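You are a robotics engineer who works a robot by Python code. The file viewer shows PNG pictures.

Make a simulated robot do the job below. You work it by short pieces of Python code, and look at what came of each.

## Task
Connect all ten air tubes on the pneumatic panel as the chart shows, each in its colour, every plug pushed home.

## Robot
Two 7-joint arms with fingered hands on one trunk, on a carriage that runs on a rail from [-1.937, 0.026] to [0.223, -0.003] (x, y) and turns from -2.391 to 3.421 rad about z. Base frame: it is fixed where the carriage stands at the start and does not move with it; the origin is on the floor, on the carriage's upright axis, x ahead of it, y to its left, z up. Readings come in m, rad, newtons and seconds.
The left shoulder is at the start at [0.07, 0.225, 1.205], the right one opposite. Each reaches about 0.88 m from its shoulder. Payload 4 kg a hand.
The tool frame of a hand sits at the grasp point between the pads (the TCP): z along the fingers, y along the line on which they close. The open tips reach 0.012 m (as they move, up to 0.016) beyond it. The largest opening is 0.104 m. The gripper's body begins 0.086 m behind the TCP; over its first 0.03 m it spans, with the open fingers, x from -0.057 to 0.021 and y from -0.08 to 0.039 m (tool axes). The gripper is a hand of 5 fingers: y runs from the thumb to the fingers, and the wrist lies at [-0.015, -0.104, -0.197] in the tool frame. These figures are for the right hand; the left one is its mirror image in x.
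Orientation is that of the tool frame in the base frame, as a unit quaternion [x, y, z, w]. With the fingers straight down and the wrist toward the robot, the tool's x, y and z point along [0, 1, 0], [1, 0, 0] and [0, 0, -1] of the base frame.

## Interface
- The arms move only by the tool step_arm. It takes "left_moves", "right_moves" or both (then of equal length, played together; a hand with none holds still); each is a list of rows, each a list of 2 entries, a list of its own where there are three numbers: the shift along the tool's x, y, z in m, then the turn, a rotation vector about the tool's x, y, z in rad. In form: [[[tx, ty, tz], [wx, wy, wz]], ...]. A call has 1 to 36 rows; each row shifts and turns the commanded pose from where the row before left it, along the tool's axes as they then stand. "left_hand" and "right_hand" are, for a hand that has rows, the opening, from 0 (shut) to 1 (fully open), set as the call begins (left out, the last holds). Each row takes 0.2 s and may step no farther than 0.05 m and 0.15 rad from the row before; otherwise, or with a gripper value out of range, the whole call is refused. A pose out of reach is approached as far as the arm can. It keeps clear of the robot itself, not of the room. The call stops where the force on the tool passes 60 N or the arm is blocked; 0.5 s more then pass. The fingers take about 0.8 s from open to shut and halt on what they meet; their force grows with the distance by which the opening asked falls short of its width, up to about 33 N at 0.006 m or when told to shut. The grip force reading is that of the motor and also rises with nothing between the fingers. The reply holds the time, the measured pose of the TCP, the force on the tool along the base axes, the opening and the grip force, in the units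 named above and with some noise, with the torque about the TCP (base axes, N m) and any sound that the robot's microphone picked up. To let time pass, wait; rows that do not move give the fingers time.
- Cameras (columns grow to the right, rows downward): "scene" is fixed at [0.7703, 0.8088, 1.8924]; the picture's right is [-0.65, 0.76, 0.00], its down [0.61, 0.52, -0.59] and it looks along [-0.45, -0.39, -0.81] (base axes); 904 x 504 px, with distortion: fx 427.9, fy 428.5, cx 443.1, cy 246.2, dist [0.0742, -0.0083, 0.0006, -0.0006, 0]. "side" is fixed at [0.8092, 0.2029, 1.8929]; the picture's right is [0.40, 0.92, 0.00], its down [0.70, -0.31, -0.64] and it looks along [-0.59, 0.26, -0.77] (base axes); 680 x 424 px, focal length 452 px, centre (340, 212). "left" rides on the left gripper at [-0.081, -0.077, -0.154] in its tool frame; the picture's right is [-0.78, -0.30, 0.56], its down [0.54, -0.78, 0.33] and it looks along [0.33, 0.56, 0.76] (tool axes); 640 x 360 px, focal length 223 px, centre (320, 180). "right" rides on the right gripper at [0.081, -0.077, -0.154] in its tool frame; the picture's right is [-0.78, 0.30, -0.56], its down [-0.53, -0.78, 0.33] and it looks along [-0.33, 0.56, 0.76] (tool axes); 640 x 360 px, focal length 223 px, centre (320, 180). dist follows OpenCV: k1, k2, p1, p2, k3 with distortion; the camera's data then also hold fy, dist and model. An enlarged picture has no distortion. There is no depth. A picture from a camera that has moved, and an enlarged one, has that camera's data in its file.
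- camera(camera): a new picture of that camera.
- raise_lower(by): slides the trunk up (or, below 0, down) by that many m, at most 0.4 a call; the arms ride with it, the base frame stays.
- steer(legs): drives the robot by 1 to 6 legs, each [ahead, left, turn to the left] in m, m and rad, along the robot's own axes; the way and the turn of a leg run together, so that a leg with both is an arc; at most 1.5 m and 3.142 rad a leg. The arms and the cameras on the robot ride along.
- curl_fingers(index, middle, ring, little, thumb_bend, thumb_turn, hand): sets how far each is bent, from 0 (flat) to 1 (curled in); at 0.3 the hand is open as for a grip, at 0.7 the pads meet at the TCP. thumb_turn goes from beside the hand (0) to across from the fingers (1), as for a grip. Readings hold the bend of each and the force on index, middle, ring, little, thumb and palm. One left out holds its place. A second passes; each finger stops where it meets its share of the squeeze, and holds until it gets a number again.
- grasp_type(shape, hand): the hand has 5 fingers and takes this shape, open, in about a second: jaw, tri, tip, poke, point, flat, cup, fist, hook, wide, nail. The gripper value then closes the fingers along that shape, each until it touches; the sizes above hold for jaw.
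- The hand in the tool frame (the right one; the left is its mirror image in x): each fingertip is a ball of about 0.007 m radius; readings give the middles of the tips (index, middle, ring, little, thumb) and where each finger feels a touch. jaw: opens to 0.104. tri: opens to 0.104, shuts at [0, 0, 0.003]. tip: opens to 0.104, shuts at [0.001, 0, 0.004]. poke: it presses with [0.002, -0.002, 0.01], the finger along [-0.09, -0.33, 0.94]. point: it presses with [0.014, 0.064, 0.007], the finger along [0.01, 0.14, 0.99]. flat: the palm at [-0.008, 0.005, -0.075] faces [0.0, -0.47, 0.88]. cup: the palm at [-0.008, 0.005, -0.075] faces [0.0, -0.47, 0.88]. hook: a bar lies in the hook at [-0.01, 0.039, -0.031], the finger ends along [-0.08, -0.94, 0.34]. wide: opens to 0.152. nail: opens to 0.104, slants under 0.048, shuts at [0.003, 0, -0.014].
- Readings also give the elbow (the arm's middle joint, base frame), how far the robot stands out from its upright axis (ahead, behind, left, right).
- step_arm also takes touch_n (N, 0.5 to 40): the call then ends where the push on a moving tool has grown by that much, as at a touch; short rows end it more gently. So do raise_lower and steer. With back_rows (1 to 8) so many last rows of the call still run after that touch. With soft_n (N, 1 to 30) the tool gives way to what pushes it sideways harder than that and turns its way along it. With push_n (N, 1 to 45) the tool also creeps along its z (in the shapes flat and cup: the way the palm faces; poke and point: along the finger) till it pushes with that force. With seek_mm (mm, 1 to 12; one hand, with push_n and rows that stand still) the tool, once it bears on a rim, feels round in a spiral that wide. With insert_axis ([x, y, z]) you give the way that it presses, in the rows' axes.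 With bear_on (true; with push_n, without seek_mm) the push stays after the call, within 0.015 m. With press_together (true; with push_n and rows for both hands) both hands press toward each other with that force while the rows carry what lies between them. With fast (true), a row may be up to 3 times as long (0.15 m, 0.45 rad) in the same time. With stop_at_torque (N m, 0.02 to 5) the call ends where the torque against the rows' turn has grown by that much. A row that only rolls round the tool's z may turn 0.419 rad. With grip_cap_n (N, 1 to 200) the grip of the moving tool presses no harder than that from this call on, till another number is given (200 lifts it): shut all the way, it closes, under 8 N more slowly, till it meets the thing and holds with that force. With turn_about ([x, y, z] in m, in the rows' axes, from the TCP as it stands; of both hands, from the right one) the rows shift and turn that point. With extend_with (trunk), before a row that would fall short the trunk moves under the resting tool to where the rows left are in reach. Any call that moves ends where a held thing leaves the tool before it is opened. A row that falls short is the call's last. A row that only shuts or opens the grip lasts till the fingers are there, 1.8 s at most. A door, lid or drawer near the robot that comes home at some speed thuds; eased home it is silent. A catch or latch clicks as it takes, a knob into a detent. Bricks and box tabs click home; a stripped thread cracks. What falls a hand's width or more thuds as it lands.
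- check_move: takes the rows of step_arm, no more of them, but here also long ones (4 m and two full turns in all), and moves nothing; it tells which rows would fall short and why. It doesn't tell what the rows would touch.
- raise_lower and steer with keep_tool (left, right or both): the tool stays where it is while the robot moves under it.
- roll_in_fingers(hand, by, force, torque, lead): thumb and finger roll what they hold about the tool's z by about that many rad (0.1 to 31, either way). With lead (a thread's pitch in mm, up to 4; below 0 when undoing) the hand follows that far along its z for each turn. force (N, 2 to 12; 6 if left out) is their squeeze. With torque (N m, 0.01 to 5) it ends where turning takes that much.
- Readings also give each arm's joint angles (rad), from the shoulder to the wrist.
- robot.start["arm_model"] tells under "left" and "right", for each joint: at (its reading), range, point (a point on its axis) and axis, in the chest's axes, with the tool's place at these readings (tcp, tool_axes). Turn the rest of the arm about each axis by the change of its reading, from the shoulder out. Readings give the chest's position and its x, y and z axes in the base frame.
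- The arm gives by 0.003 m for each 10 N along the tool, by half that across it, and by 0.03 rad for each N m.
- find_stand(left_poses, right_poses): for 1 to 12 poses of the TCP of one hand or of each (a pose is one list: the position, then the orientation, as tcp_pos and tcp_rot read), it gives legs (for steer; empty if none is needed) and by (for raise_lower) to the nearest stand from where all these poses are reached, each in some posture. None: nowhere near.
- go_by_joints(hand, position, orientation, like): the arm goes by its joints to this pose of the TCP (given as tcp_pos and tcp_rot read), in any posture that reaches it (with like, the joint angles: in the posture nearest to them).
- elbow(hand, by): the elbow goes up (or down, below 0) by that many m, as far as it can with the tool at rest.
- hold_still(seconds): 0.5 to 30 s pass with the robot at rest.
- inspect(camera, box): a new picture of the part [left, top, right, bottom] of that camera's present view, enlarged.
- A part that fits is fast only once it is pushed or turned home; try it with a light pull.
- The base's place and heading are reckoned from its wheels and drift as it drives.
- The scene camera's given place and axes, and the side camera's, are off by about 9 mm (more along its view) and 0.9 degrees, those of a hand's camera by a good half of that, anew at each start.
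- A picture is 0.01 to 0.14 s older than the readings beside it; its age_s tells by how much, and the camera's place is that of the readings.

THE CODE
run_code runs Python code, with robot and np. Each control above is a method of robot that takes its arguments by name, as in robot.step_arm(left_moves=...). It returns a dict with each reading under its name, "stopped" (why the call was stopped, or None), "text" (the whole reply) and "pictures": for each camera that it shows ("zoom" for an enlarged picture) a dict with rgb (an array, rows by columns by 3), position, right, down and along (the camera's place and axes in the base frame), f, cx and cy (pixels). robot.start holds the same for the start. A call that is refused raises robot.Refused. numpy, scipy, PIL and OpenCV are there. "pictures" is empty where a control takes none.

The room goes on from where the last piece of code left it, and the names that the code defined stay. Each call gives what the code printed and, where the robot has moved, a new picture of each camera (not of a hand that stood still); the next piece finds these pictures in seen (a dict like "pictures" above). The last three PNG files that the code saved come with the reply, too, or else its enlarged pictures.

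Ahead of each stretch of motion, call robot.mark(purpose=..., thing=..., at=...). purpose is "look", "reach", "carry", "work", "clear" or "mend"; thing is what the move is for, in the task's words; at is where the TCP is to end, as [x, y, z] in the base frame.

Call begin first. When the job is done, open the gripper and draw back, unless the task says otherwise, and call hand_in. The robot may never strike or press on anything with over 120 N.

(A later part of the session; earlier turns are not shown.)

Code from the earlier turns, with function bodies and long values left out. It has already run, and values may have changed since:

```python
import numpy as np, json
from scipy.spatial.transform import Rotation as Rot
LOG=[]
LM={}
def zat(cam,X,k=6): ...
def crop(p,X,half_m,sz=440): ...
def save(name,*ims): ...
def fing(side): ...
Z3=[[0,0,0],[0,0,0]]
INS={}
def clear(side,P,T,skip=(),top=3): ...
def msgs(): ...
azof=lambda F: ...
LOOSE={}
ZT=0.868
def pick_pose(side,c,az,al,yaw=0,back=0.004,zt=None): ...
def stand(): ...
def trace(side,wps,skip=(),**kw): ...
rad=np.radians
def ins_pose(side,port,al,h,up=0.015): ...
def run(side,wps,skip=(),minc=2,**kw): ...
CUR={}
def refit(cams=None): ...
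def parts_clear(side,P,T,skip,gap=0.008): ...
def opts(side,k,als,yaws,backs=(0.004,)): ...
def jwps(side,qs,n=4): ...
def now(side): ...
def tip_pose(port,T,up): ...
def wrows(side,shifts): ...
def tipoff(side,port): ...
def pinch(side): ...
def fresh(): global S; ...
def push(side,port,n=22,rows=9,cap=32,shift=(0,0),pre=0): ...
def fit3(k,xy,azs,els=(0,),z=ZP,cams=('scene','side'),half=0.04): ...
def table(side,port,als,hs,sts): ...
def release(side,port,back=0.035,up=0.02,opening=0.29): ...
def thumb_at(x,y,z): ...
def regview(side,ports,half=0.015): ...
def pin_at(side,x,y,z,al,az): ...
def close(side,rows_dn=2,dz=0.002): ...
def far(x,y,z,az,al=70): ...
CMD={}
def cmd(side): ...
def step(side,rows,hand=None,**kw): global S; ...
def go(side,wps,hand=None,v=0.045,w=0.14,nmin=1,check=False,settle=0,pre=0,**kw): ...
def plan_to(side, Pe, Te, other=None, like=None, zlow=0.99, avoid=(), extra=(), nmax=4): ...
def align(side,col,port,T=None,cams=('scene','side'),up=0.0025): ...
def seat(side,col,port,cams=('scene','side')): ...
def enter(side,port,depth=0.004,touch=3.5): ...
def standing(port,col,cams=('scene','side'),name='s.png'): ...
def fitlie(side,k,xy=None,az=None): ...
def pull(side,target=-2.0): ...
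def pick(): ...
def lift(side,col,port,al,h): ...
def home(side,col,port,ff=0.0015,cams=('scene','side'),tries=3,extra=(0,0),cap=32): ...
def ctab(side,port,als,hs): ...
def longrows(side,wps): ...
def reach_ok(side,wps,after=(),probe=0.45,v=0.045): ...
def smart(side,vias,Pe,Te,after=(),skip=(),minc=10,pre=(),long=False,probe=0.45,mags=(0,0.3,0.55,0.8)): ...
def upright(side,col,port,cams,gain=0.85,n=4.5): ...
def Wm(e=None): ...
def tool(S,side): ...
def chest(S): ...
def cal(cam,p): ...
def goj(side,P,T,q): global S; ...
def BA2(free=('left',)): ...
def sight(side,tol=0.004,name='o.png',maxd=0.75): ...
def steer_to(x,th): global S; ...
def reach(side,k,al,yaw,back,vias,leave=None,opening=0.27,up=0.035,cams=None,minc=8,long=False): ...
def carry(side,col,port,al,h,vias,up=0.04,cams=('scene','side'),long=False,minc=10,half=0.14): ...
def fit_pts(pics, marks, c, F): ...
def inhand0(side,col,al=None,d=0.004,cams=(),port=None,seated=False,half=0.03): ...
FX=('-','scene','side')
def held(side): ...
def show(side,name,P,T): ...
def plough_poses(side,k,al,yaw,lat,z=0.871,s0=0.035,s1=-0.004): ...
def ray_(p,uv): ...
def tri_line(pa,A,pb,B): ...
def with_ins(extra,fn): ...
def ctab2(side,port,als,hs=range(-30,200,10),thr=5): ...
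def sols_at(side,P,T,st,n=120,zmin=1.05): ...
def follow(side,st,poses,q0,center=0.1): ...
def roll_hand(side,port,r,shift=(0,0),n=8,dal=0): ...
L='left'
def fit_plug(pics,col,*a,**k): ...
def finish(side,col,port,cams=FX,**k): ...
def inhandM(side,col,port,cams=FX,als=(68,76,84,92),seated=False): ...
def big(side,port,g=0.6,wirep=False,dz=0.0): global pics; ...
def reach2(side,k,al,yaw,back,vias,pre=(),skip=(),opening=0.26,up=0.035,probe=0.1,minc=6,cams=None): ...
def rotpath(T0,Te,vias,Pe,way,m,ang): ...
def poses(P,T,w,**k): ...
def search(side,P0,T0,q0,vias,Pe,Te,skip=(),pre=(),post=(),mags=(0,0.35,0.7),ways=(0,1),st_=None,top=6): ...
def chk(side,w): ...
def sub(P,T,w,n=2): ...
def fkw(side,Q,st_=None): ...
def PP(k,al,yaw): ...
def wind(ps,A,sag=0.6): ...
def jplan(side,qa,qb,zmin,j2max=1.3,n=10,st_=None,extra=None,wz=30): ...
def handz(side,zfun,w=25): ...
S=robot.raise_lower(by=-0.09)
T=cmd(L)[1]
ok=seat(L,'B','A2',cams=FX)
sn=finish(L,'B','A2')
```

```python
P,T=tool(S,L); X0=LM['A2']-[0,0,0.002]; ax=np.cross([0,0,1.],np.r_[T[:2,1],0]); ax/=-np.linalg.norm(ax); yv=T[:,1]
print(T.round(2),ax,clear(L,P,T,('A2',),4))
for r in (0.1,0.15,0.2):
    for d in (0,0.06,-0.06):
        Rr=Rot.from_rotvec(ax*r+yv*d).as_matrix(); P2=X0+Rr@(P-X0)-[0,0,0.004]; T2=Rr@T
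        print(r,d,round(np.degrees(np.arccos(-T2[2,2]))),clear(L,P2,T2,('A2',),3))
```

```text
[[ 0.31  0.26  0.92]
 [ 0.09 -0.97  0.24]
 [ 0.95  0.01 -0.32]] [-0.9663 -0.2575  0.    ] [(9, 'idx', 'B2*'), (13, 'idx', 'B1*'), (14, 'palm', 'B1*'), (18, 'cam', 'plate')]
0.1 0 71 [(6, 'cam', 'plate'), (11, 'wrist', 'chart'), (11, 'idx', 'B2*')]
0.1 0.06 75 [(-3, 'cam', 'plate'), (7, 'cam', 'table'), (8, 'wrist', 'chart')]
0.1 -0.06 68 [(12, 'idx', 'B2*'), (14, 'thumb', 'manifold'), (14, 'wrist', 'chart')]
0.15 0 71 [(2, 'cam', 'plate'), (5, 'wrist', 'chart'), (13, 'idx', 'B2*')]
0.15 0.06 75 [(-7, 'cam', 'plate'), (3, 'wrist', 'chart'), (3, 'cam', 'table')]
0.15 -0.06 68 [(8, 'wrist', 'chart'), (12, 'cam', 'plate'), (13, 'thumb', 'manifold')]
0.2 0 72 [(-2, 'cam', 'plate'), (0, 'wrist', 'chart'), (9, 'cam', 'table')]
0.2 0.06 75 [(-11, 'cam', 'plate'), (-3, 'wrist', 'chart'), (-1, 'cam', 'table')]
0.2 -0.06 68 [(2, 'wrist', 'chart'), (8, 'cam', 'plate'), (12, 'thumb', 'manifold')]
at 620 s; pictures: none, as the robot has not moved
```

```python
def roll2(side,port,r,d=0,unload=0.0):
    P,T=tool(S,side); ax=np.cross([0,0,1.],np.r_[T[:2,1],0]); ax/=-np.linalg.norm(ax); 
    if side=='right': ax=ax*1
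    rv=T.T@(ax*r+T[:,1]*d); m=max(2,int(np.ceil(np.linalg.norm(rv)/0.06))); x=T.T@(LM[port]-[0,0,0.002]-P); sh=T.T@np.array([0,0,unload])
    step(side,[[sh.tolist(),[0,0,0]]]*(1 if unload else 0)+[[[0,0,0],(rv/m).tolist()]]*m+[Z3]*2,turn_about=x.tolist()); CMD.pop(side,None)
    print('roll',S['stopped'],S[side+'_wrist_force'],np.round(tool(S,side)[1][:,1],2))
roll2(L,'A2',0.13,-0.05,unload=0.004); fing(L)
c,F=inhand0(L,'B',cams=FX,port='A2',seated=True); print(clear(L,*tool(S,L),('A2',),3))
```

```text
roll None [1.9, -5.9, 7.8] [ 0.26 -0.96  0.13]
{'opening': 0.0047, 'finger_force': 31.8, 'finger forces': [34.9, 0.1, 0.1, 0.1, 30.9, 0.0], 'bend': [0.75, 1.0, 1.0, 1.0, 0.5, 1.0], 'touch': [[-0.0022, 0.0069, -0.0127], None, None, None, [-0.0011, -0.0072, -0.0145]], 'wrist_force': [1.9, -5.9, 7.8], 'wrist_torque': [-0.13, 0.05, 0.04]} tips [-0.0033, 0.0109, -0.0129] [-0.0002, -0.0109, -0.0157] stopped None
alpha 69 a_y -0.11 ahead 3.6 mm ct [-0.0051 -0.0002 -0.0131] axis [-0.01 -0.03 -1.  ] {'n': 112, 'good': 49, 'cres': 0.4}
   centre [ 0.   0.7 12.3] tip [-0.2  0.  -9.7] pinch [ 0.1  0.9 15.9]
[(11, 'wrist', 'chart'), (13, 'idx', 'B2*'), (14, 'cam', 'plate')]
at 622 s; pictures: scene, left, side, p.png
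```

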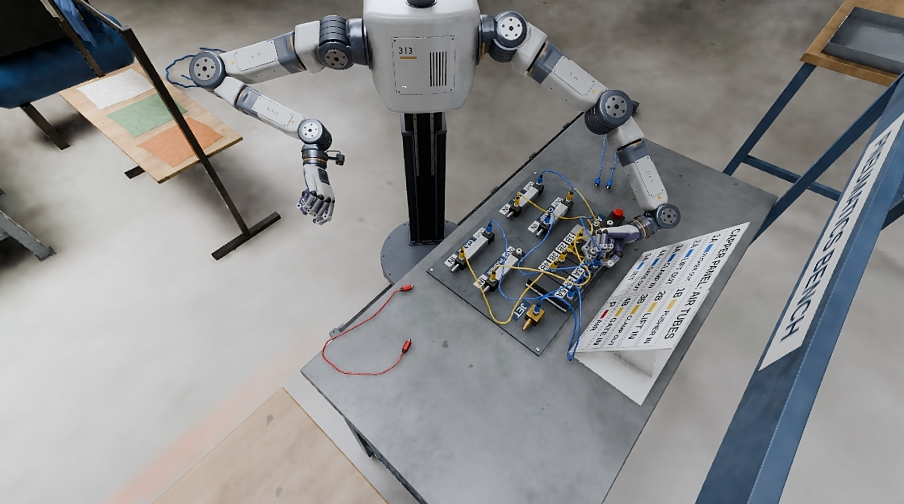

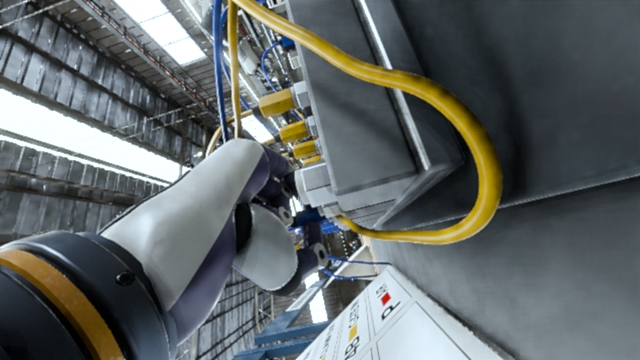

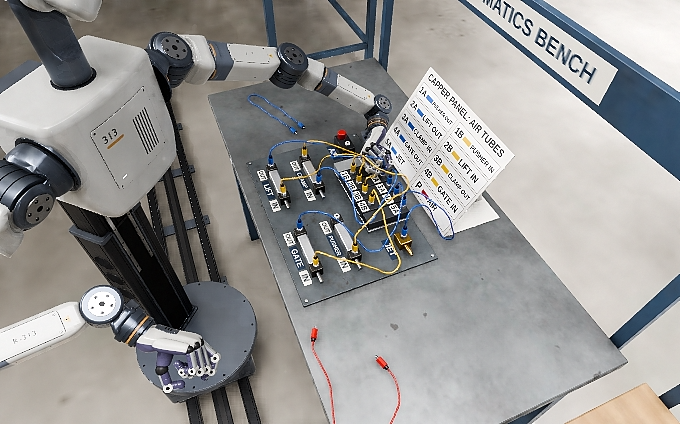

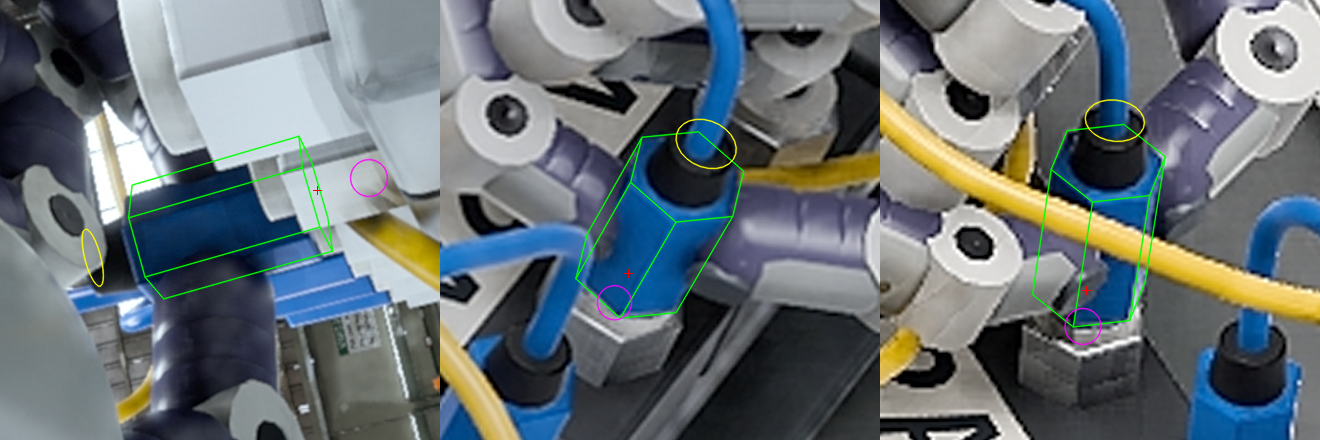

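```python
print(msgs()); snapped=any('snap' in m for m in msgs())
if not snapped:
    f=np.array(S['left_wrist_force']); print(push(L,'A2',n=20,rows=4,shift=f[:2]/6e3))
pull(L)
if S['left_wrist_force'][2]>0: step(L,wrows(L,[[0,0,0.0012]])+[Z3]*2); print(S['left_wrist_force'])
inhand0(L,'B',cams=FX,port='A2',seated=True); INS['A2']='B'
```

```text
['heard: snap']
pull [ 1.9 -5.9  7.8] [ 2.4 -2.9  2.5] [0.8, -2.3, -1.1] k 1631 pinch rose 0.2
alpha 68 a_y -0.12 ahead 3.6 mm ct [-0.0056 -0.0003 -0.0119] axis [-0.01 -0.02 -1.  ] {'n': 115, 'good': 70, 'cres': 0.3}
   centre [ 0.1  0.5 12.5] tip [-0.1  0.1 -9.5] pinch [-1.2  1.5 16.1]
at 623 s; pictures: scene, side, p.png
```

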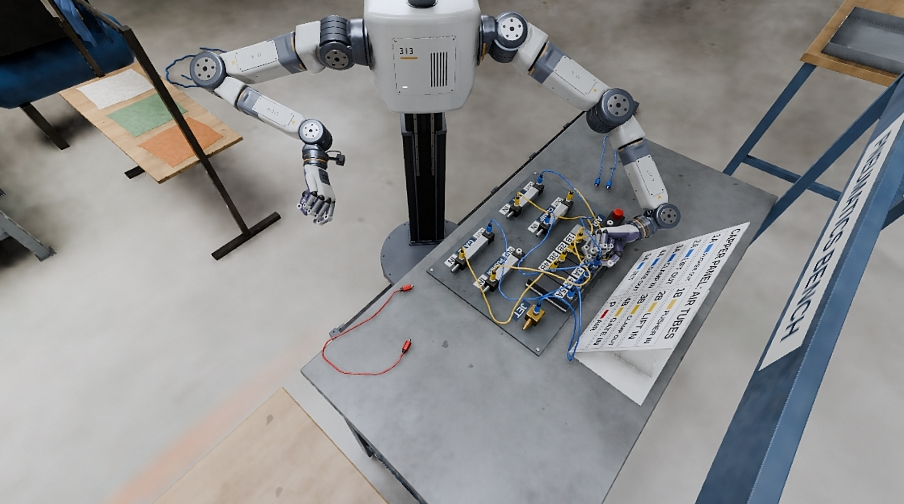

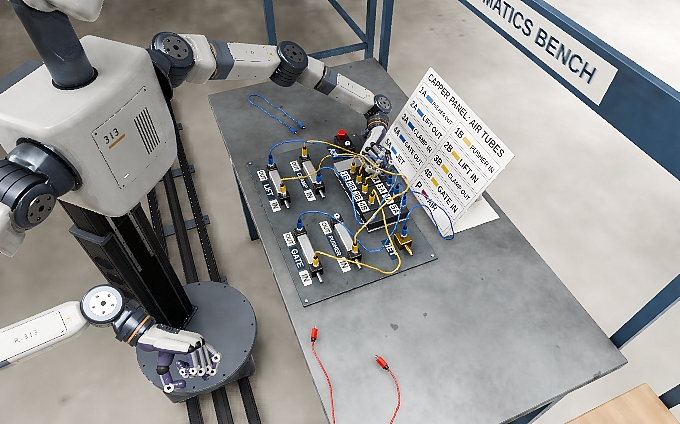

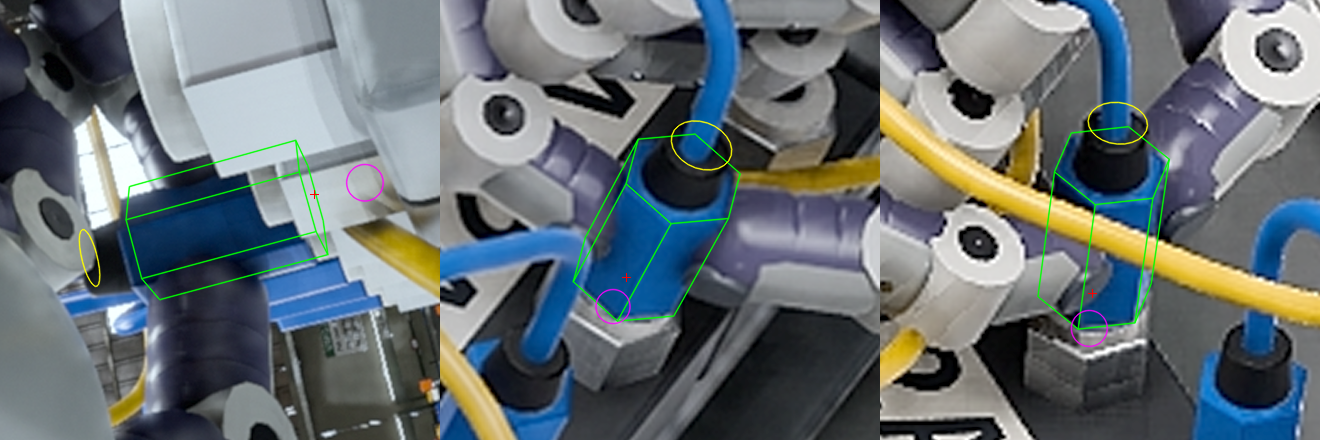

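```python
LOOSE.pop('B5a',None)
X=np.array([-0.04,0.6,0.95]); save('t.png',*[crop(zat(k,X,2.2),X,0.22,900) for k in('scene','side')])
ctab2(L,'PO',(62,66,70,74,78,82),hs=range(0,200,5),thr=3)
ims=fit3('B4b',LOOSE['B4b'][0],(16,))+fit3('B4a',LOOSE['B4a'][0],(13,)); save('p.png',*ims)
```

```text
left PO 62 15:9 35:8 40:17 45:17 50:7 75:9 80:17 85:15 90:13 95:13 100:13 105:10 110:9 115:9 120:10 125:12 130:17 135:17 140:17 145:17 150:17 155:8 175:10 180:17 185:17 190:17 195:15
left PO 66 40:13 45:12 75:3 80:13 85:10 90:8 95:7 100:6 105:3 110:3 115:3 120:4 125:7 130:13 135:17 140:17 145:17 150:12 155:3 180:10 185:17 190:12 195:8
left PO 70 40:6 45:10 80:4 85:5 90:3 125:3 130:7 135:11 140:10 145:10 150:9 180:4 185:10 190:5
left PO 74 
left PO 78 
left PO 82 
B4b [-0.3866  0.5729  0.8675] az 17 el -3 {'n': 129, 'good': 75, 'cres': None}
B4a [-0.3709  0.5384  0.8675] az 18 el -3 {'n': 132, 'good': 82, 'cres': None}
at 623 s; pictures: t.png, p.png
```

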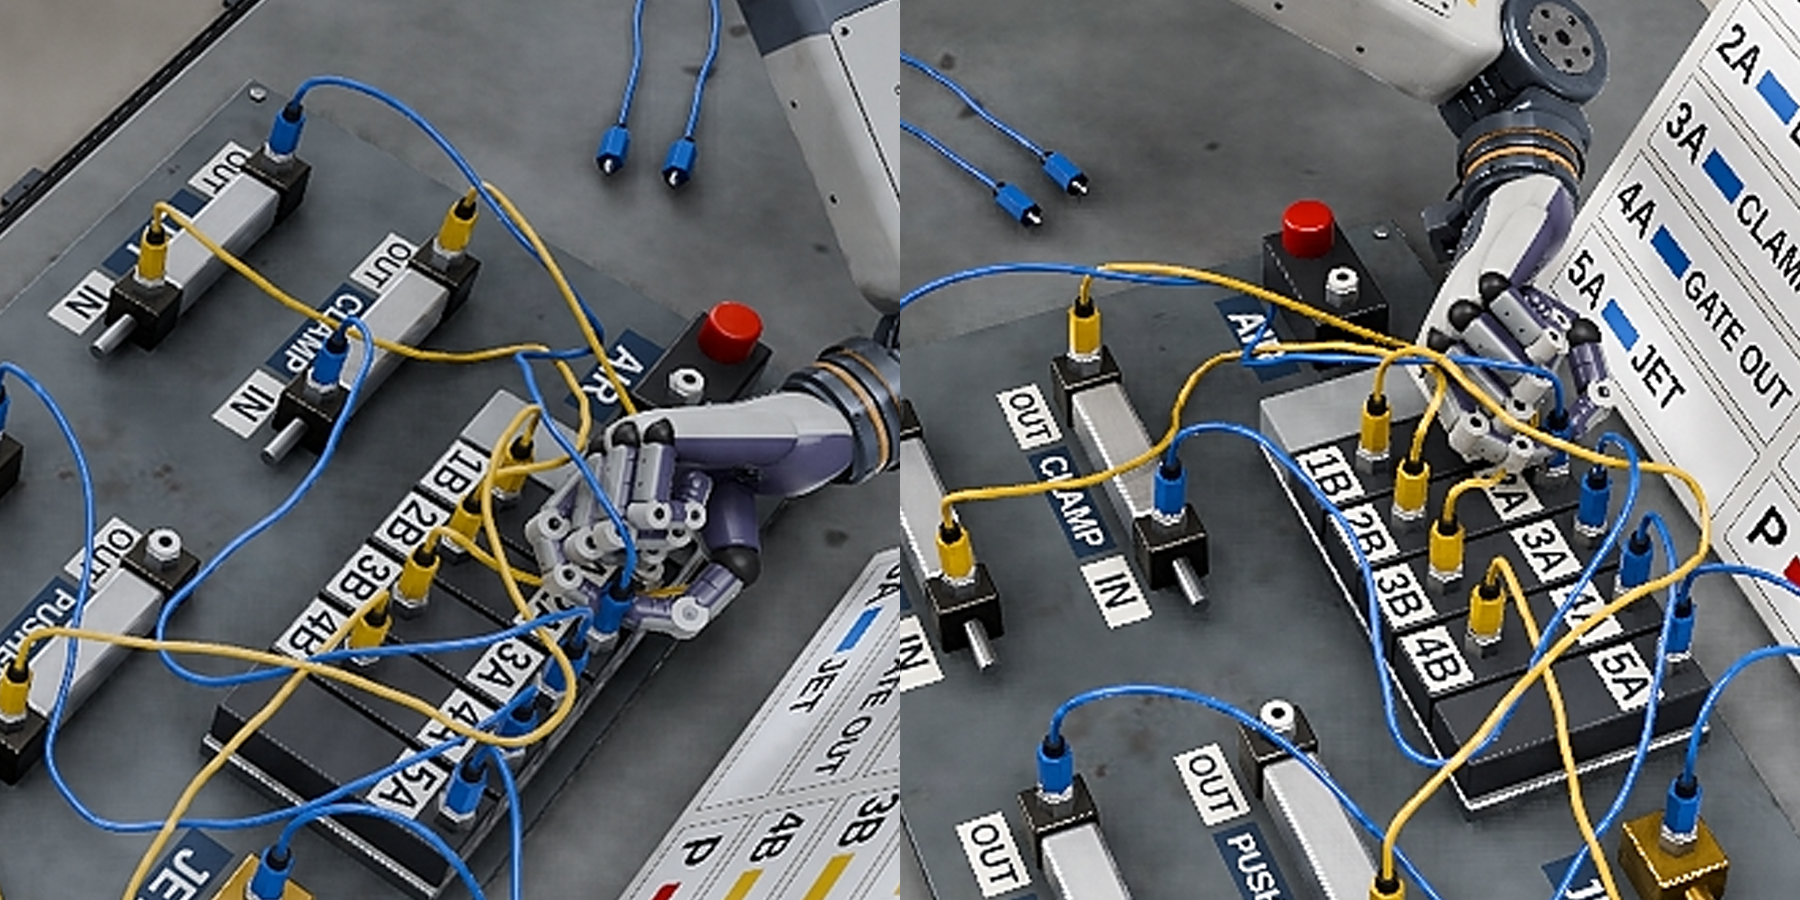

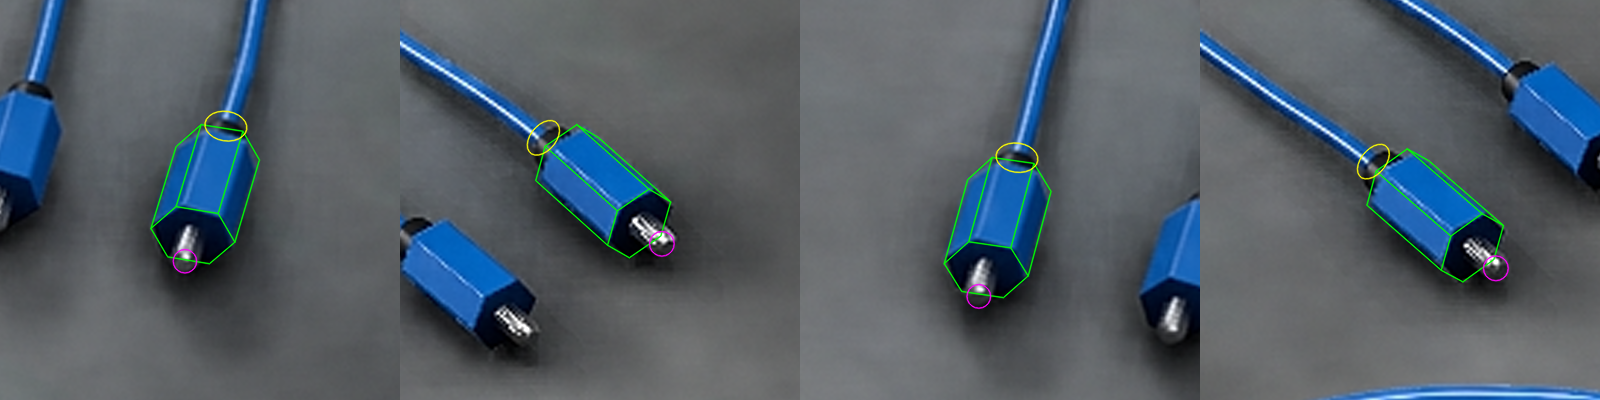

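```python
opts(L,'B4b',(60,),(0,-10,-20,-28,15,25))
opts(L,'B4a',(60,),(0,-10,-20,-28,15,25))
for k in('B4a','B4b'):
    c,F=LOOSE[k]
    print(k,[(y,clear(L,*pick_pose(L,c,rad(azof(F)),rad(60),rad(y),0.004,zt=ZT+0.001),top=3)) for y in (0,-25)])
P,T=tool(S,L)
ret=[(P+[-0.018,-0.003,0.012],T),(P+[-0.05,0.004,0.035],T),(P+[-0.10,0.012,0.07],T)]
print(trace(L,ret,skip=('A2*',),v=0.022))
```

```text
60 0.004 [(0, {'thumb/B4a': -10}), (-10, {'thumb/B4a': -7}), (-20, {'thumb/B4a': -3}), (-28, {'thumb/B4a': 1}), (15, {'thumb/B4a': -10}), (25, {'thumb/B4a': -8})]
60 0.004 [(0, {'idx/B4b': -11, 'mid/B4b': -4}), (-10, {'mid/B4b': -7, 'ring/B4b': 1, 'idx/B4b': -11}), (-20, {'mid/B4b': -8, 'ring/B4b': -6, 'idx/B4b': -9}), (-28, {'ring/B4b': -10, 'mid/B4b': -8, 'idx/B4b': -8}), (15, {'idx/B4b': -12}), (25, {'idx/B4b': -11})]
B4a [(0, [(2, 'ring', 'table'), (2, 'thumb', 'table'), (3, 'idx', 'table')]), (-25, [(2, 'ring', 'table'), (2, 'thumb', 'table'), (3, 'idx', 'table')])]
B4b [(0, [(2, 'ring', 'table'), (2, 'thumb', 'table'), (3, 'idx', 'table')]), (-25, [(2, 'ring', 'table'), (2, 'thumb', 'table'), (3, 'idx', 'table')])]
13:idx/B2* 14:idx/B1* 26:idx/B1* 38:wrist/chart 49:wrist/chart 62:wrist/chart 68:wrist/chart
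13
at 623 s; pictures: none, as the robot has not moved
```

```python
robot.mark(purpose='clear',thing='plug in port 2A',at=(ret[-1][0]+[0,0,0.1]).round(3).tolist())
ok=run(L,ret,skip=('A2*',),hand=0.245,pre=2,v=0.022)
X=np.array([-0.08,0.64,0.97]); save('t.png',*[crop(zat(k,X,2.5),X,0.18,800) for k in('scene','side')])
standing('A2','B')
```

```text
13:idx/B2* 14:idx/B1* 26:idx/B1* 38:wrist/chart 49:wrist/chart 62:wrist/chart 68:wrist/chart
go 9 rows; stopped None err mm [-1.4  1.8 -1.6] deg [ 0.  -0.3  0. ] F [-0.1, 0.6, -0.3] open 0.0271 q [ 0.89  1.22 -1.43  0.75 -0.06  1.64 -0.19] []
A2 centre [-0.7 -1.  12. ] [ 0.01  0.04 -1.  ] {'n': 134, 'good': 82, 'cres': 0.3}
at 626 s; pictures: scene, left, side, t.png, s.png
```

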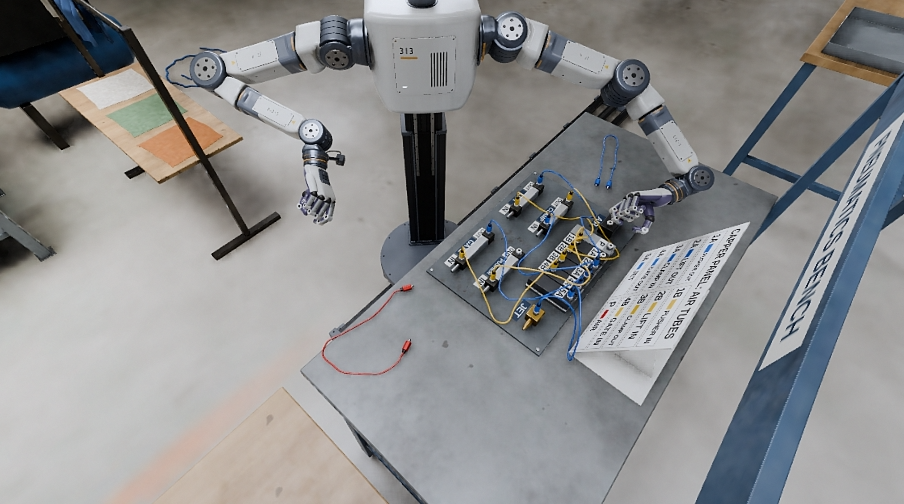

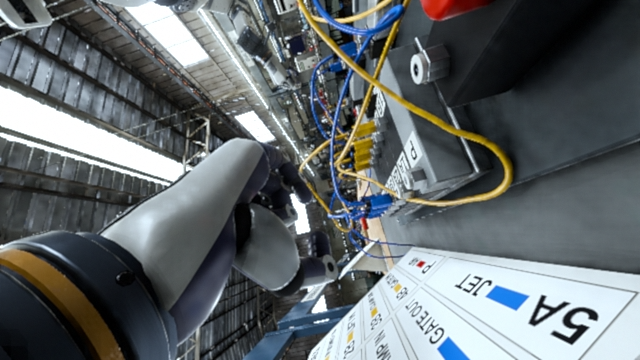

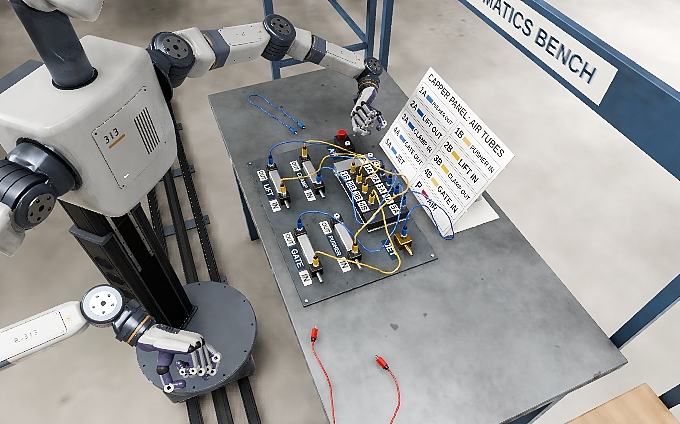

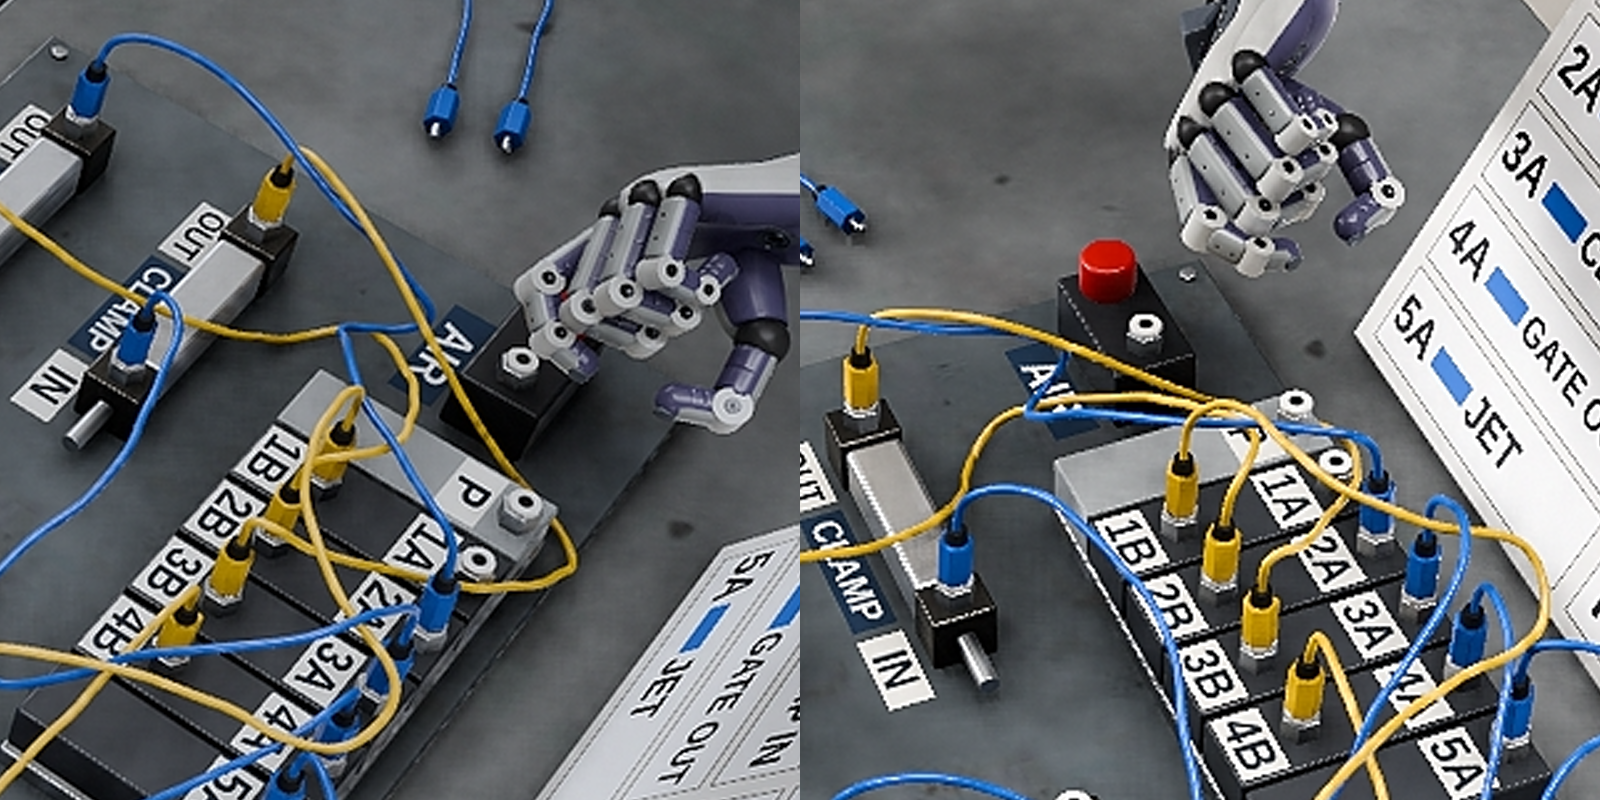

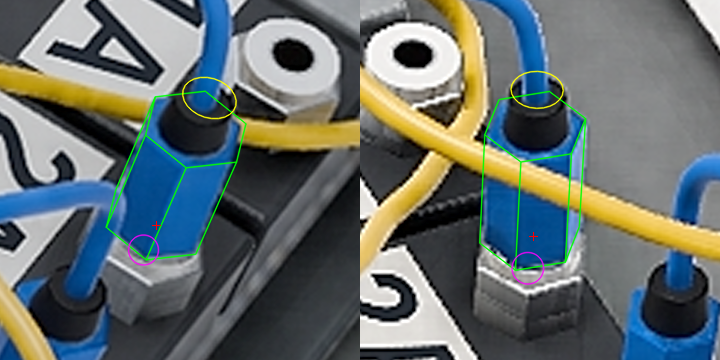

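```python
S=robot.raise_lower(by=0.10); LOG.append(S); CMD.clear(); st=stand(); P,T=cmd(L); q0=np.array(S['left_joint angles']); print(S['stopped'],st,P)
c,F=LOOSE['B4b']; Pp,Tp=pick_pose(L,c,rad(azof(F)),rad(60),rad(-28),0.004,zt=ZT+0.001); Pl=Pp+[0,0,0.024]
Pe,Te=ins_pose(L,'PO',65,82,0.04)
for o in sols_at(L,Pp,Tp,st): print('pick',o[0].round(2),o[1].round(2),round(o[2],2))
for o in sols_at(L,Pe,Te,st): print('PO',o[0].round(2),o[1].round(2),round(o[2],2))
vias=[([-0.24,0.68,1.10],0.3),([-0.36,0.61,1.03],0.75),([-0.39,0.58,0.95],0.97)]
r1=search(L,P,T,q0,vias,Pp+[0,0,0.035],Tp,post=[(Pp,Tp)],top=4,mags=(0,0.35))
vc=[([-0.37,0.56,0.99],0.1),([-0.24,0.50,1.12],0.4),([-0.05,0.47,1.13],0.8),([0.06,0.495,1.05],0.98)]
r2=search(L,Pl,Tp,r1[0]['q'],vc,Pe,Te,skip=('PO',),top=4,mags=(0,0.35))
```

```text
None (-0.0983, 0.795, 1.4092) [-0.108   0.7211  1.1038]
pick [-0.21  1.38 -1.34  1.18  1.32  0.82  1.05] [-0.45  0.43  1.33] 0.94
pick [-0.2   1.38 -1.36  1.18 -1.82 -0.83 -2.09] [-0.45  0.43  1.33] 0.91
pick [-0.38  0.33  1.12  1.18  1.34 -1.15 -0.75] [-0.38  0.22  1.11] 0.73
pick [-0.43  0.35  1.05  1.18 -1.73  1.1   2.41] [-0.39  0.21  1.12] 0.59
pick [-0.82  0.72  0.45  1.18 -0.8   0.6   2.2 ] [-0.49  0.25  1.23] 0.33
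pick [2.7  1.78 2.11 1.18 1.23 0.77 1.07] [-0.46  0.42  1.33] 0.27
pick [ 2.71  1.78  2.09  1.18 -1.91 -0.78 -2.07] [-0.46  0.42  1.33] 0.26
pick [-0.93  0.99  0.08  1.18  0.12  0.5   1.65] [-0.51  0.31  1.28] 0.22
PO [ 0.3   0.87 -1.24  1.85 -0.84 -0.92  0.54] [-0.33  0.43  1.19] 0.66
PO [-0.13  0.63 -0.61  1.85 -0.83 -0.6   0.13] [-0.36  0.33  1.13] 0.66
PO [-0.3   0.3  -0.24  1.85 -0.53 -0.36 -0.5 ] [-0.33  0.22  1.09] 0.66
PO [-0.33  0.12 -0.08  1.85 -0.09 -0.29 -1.11] [-0.3   0.17  1.08] 0.52
PO [ 0.55  0.9  -1.56  1.85  2.35  1.05 -2.47] [-0.31  0.47  1.22] 0.52
PO [-0.3   0.29 -0.23  1.85  2.65  0.35  2.59] [-0.33  0.22  1.09] 0.22
PO [-0.3  -0.24  0.21  1.85 -2.47  0.42  0.95] [-0.21  0.1   1.09] 0.16
{'way': 0, 'm': 0, 'ang': 0, 'turn': np.float64(2.74), 'cl': 37, 'mg': np.float64(0.37), 'err': np.float64(0.0), 'dq': np.float64(0.16), 'q': [-0.22, 1.38, -1.33, 1.18, 1.32, 0.82, 1.05]}
{'way': 0, 'm': 0.35, 'ang': 300, 'turn': np.float64(2.74), 'cl': 37, 'mg': np.float64(0.38), 'err': np.float64(0.0), 'dq': np.float64(0.15), 'q': [-0.22, 1.38, -1.33, 1.18, 1.32, 0.82, 1.05]}
{'way': 0, 'm': 0.35, 'ang': 0, 'turn': np.float64(2.74), 'cl': 37, 'mg': np.float64(0.42), 'err': np.float64(0.0), 'dq': np.float64(0.16), 'q': [-0.22, 1.38, -1.33, 1.18, 1.32, 0.82, 1.05]}
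{'way': 0, 'm': 0.35, 'ang': 120, 'turn': np.float64(2.74), 'cl': 37, 'mg': np.float64(0.36), 'err': np.float64(0.0), 'dq': np.float64(0.19), 'q': [-0.22, 1.38, -1.33, 1.18, 1.32, 0.82, 1.05]}
{'way': 0, 'm': 0, 'ang': 0, 'turn': np.float64(2.11), 'cl': 30, 'mg': np.float64(0.03), 'err': np.float64(0.1479), 'dq': np.float64(0.3), 'q': [0.56, 0.9, -1.57, 1.85, 2.35, 1.05, -2.46]}
{'way': 0, 'm': 0.35, 'ang': 120, 'turn': np.float64(2.11), 'cl': 30, 'mg': np.float64(0.03), 'err': np.float64(0.0827), 'dq': np.float64(0.26), 'q': [0.56, 0.9, -1.57, 1.85, 2.35, 1.05, -2.46]}
{'way': 0, 'm': 0.35, 'ang': 60, 'turn': np.float64(2.11), 'cl': 30, 'mg': np.float64(0.03), 'err': np.float64(0.1788), 'dq': np.float64(0.28), 'q': [0.56, 0.9, -1.57, 1.85, 2.35, 1.05, -2.46]}
{'way': 0, 'm': 0.35, 'ang': 180, 'turn': np.float64(2.11), 'cl': 30, 'mg': np.float64(0.03), 'err': np.float64(0.0643), 'dq': np.float64(0.32), 'q': [0.56, 0.9, -1.57, 1.85, 2.35, 1.05, -2.46]}
at 628 s; pictures: scene, right, left, side
```

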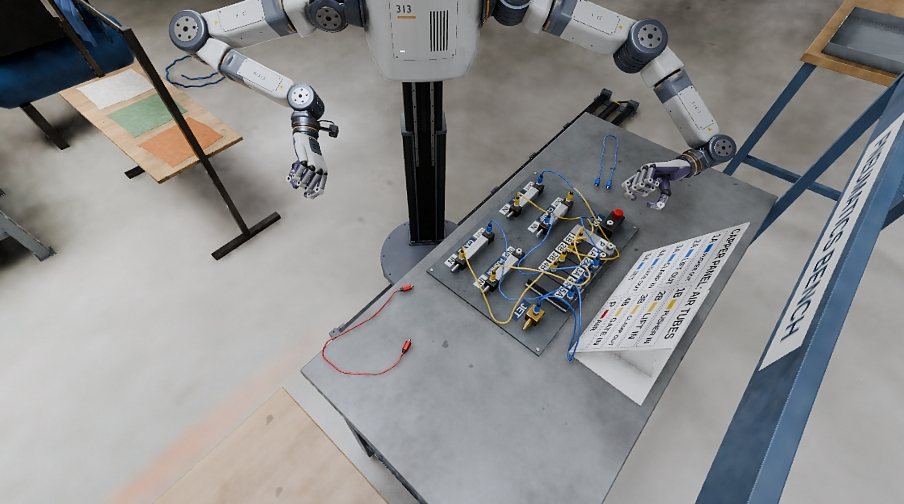

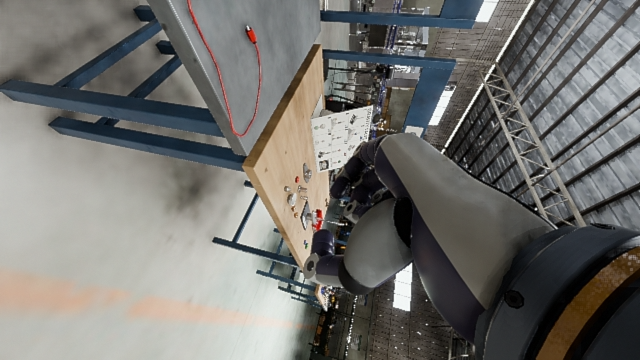

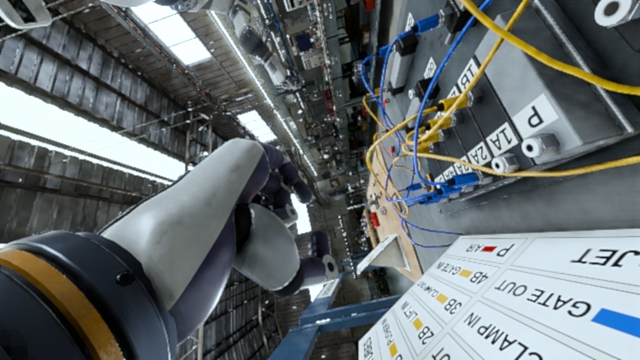

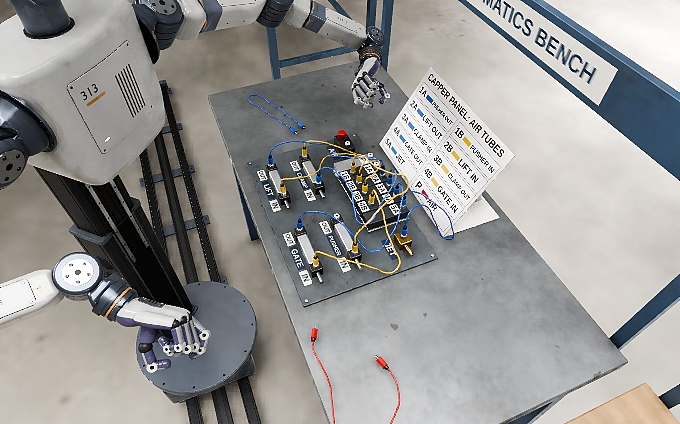

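```python
w1=r1[0]['w']; qp=r1[0]['q']
qa=follow(L,st,[(Pp+[0.005,0,0.10],Tp)],qp)[0][0]
qb=follow(L,st,[(Pe+[-0.003,-0.005,0.07],Te)],np.array([0.55,0.9,-1.56,1.85,2.35,1.05,-2.47]))[0][0]
Q,p,R=jplan(L,qa,qb,lambda p:np.interp(p[:,0],[-0.38,-0.27,-0.03,0.06],[0.95,1.09,1.09,1.03]),j2max=1.45,n=8,extra=handz(L,lambda X:np.interp(X[...,0],[-0.35,-0.25],[0.92,1.02])))
print(np.c_[Q,p].round(2))
w2=list(zip(p,R))+[(Pe,Te)]; ps=poses(Pl,Tp,w2); A=LOOSE['B4a'][0]
print(len(ps),[clear(L,p_,t_,('PO',),1)[0] for p_,t_ in ps[::2]]); print(wind(ps,A+[-0.1,0,0]))
print(chk(L,sub(P,T,w1,2)+[(Pp-[0,0,0.003],Tp),(Pl,Tp)]+w2+[ins_pose(L,'PO',65,82,0.012)]), go(L,w1,check=True))
```

```text
[[-0.22  1.69 -1.41  1.52  1.44  0.87  0.98 -0.38  0.57  0.96]
 [-0.23  1.52 -1.46  1.54  1.67  1.58  0.56 -0.33  0.57  1.01]
 [-0.1   1.52 -1.42  1.79  1.67  1.78  0.09 -0.25  0.58  1.08]
 [ 0.05  1.47 -1.46  1.92  1.65  1.72 -0.38 -0.18  0.57  1.09]
 [ 0.2   1.45 -1.5   2.06  1.7   1.55 -0.82 -0.12  0.56  1.09]
 [ 0.36  1.41 -1.54  2.17  1.83  1.37 -1.26 -0.07  0.55  1.09]
 [ 0.51  1.31 -1.57  2.21  2.04  1.22 -1.72 -0.01  0.54  1.08]
 [ 0.64  1.18 -1.61  2.19  2.29  1.14 -2.15  0.03  0.53  1.05]
 [ 0.72  1.   -1.66  2.09  2.49  1.14 -2.56  0.07  0.52  1.02]]
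25 [(58, 'ring', 'table'), (115, 'thumb', 'table'), (123, 'thumb', 'table'), (132, 'thumb', 'table'), (121, 'thumb', 'CO*'), (107, 'thumb', 'CO*'), (94, 'wrist', 'LO*'), (97, 'wrist', 'LO*'), (106, 'cam', 'LI*'), (95, 'cam', 'LI*'), (80, 'cam', 'LI*'), (60, 'cam', 'LI*'), (30, 'palm', 'GO*')]
-22/21 -23/30 -34/20 -42/8 -50/0 -57/-3 -67/0 -79/5 -92/9 -105/12 -118/13 -130/11 -126/9
('every row is in reach', 24) (['every row is in reach'], 22)
at 628 s; pictures: scene, side
```

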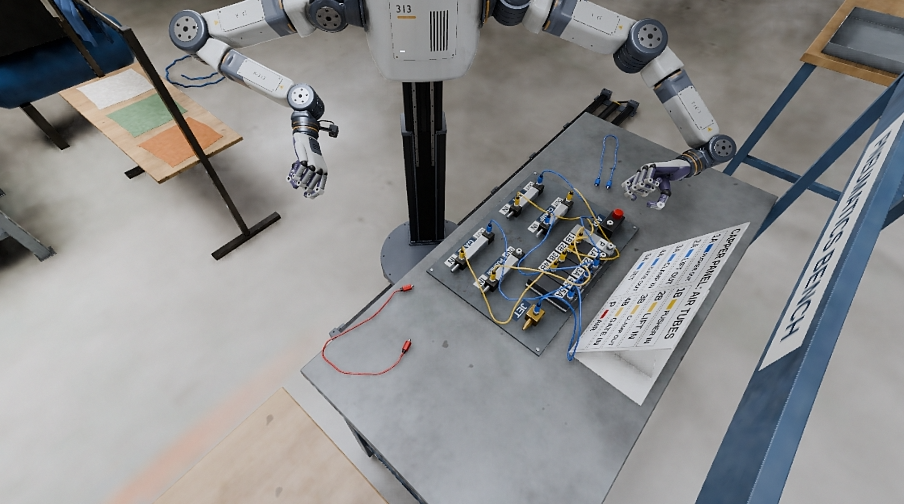

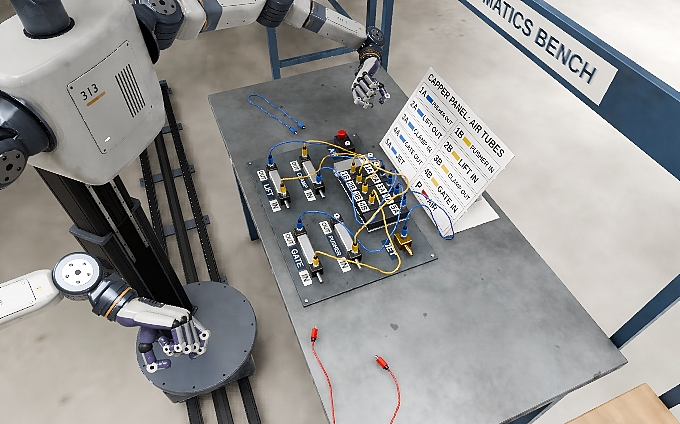

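```python
robot.mark(purpose='reach',thing='blue air tube plug',at=Pp.round(3).tolist())
go(L,w1,hand=0.255,settle=1); CUR.clear(); CUR.update(side=L,k='B4b',al=60,yaw=-28,back=0.004)
if not S['stopped']: refit((L,))
c,F=LOOSE['B4b']; print(parts_clear(L,*pick_pose(L,c,rad(azof(F)),rad(60),rad(-28),0.004),['B4b']))
```

```text
go 23 rows; stopped None err mm [-2.2 -0.8 -0.8] deg [0.3 0.4 0. ] F [-0.6, 0.3, -0.6] open 0.0271 q [ 0.22  1.49 -1.86  1.31  1.44  0.89  0.99] []
B4b [-0.387   0.5736  0.8678] moved [-0.4  0.8  0.3] az 17 el -2 {'n': 56, 'good': 52, 'cres': None}
{'thumb/B4a': 2}
at 633 s; pictures: scene, left, side, p.png
```

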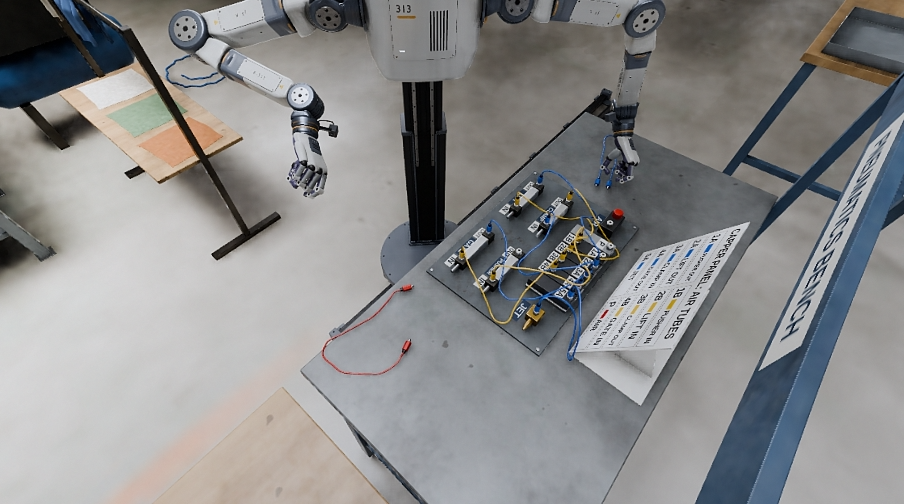

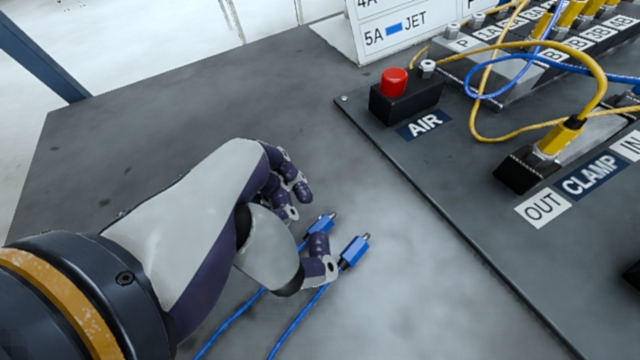

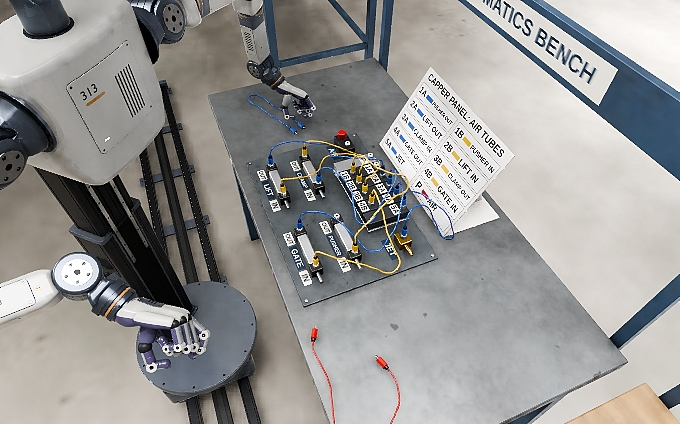

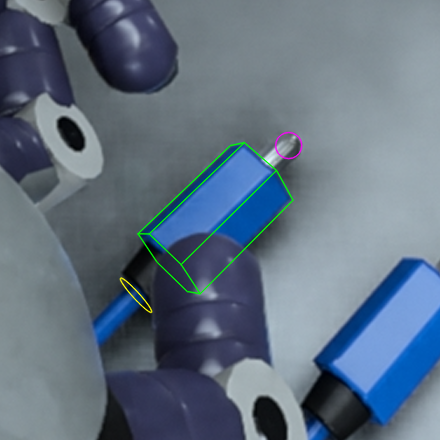

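```python
ok=pick(); print(ok)
if ok:
    ok=lift(L,'B','PO',65,82); print(ok)
    if ok: inhandM(L,'B',None,cams=FX,als=(60,68,76))
```

```text
go 4 rows; stopped None err mm [-0.7  1.   1. ] deg [-0.1  0.1 -0.3] F [0.6, 0.1, 0.0] open 0.0271 q [ 0.2   1.39 -1.86  1.18  1.44  0.9   1.04] []
P [-0.3883  0.5747  0.8559] tips [-0.3891  0.5969  0.8689 -0.3974  0.5554  0.8706] touch [[-0.39, 0.5993, 0.862], None, None, None, [-0.3968, 0.5523, 0.8614]]
[-0.7, -0.2, 3.6]
{'opening': 0.0112, 'finger_force': 4.8, 'finger forces': [6.0, 0.0, 0.0, 0.1, 5.1, 0.1], 'bend': [0.74, 0.98, 0.99, 1.0, 0.5, 1.0], 'touch': [[-0.0027, 0.0087, -0.0108], None, None, None, [-0.0016, -0.0103, -0.0134]], 'wrist_force': [0.7, -0.2, 4.8], 'wrist_torque': [-0.01, -0.01, 0.01]} tips [-0.0031, 0.0122, -0.0129] [-0.0029, -0.015, -0.0146] stopped None
P [-0.3883  0.5745  0.8561] tips [-0.3895  0.5872  0.8688 -0.396   0.5608  0.8702] touch [[-0.3895, 0.5837, 0.8668], None, None, None, [-0.3955, 0.5655, 0.8685]]
True
{'opening': 0.0088, 'finger_force': 5.5, 'finger forces': [5.1, 0.0, 0.1, 0.1, 5.2, 0.0], 'bend': [0.74, 1.0, 1.0, 1.0, 0.5, 1.0], 'touch': [[-0.0041, 0.0054, -0.0089], None, None, None, [-0.003, -0.0081, -0.0109]], 'wrist_force': [0.0, 0.7, -0.9], 'wrist_torque': [-0.01, -0.02, 0.0]} tips [-0.0034, 0.0112, -0.0129] [-0.0028, -0.0143, -0.0153] stopped None
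True
alpha 68 a_y 0.11 ahead 5.1 mm ct [-0.0057 -0.0015 -0.0067] axis [ 0.99 -0.09  0.14] {'n': 99, 'good': 62, 'cres': None}
at 638 s; pictures: scene, left, side, p.png
```

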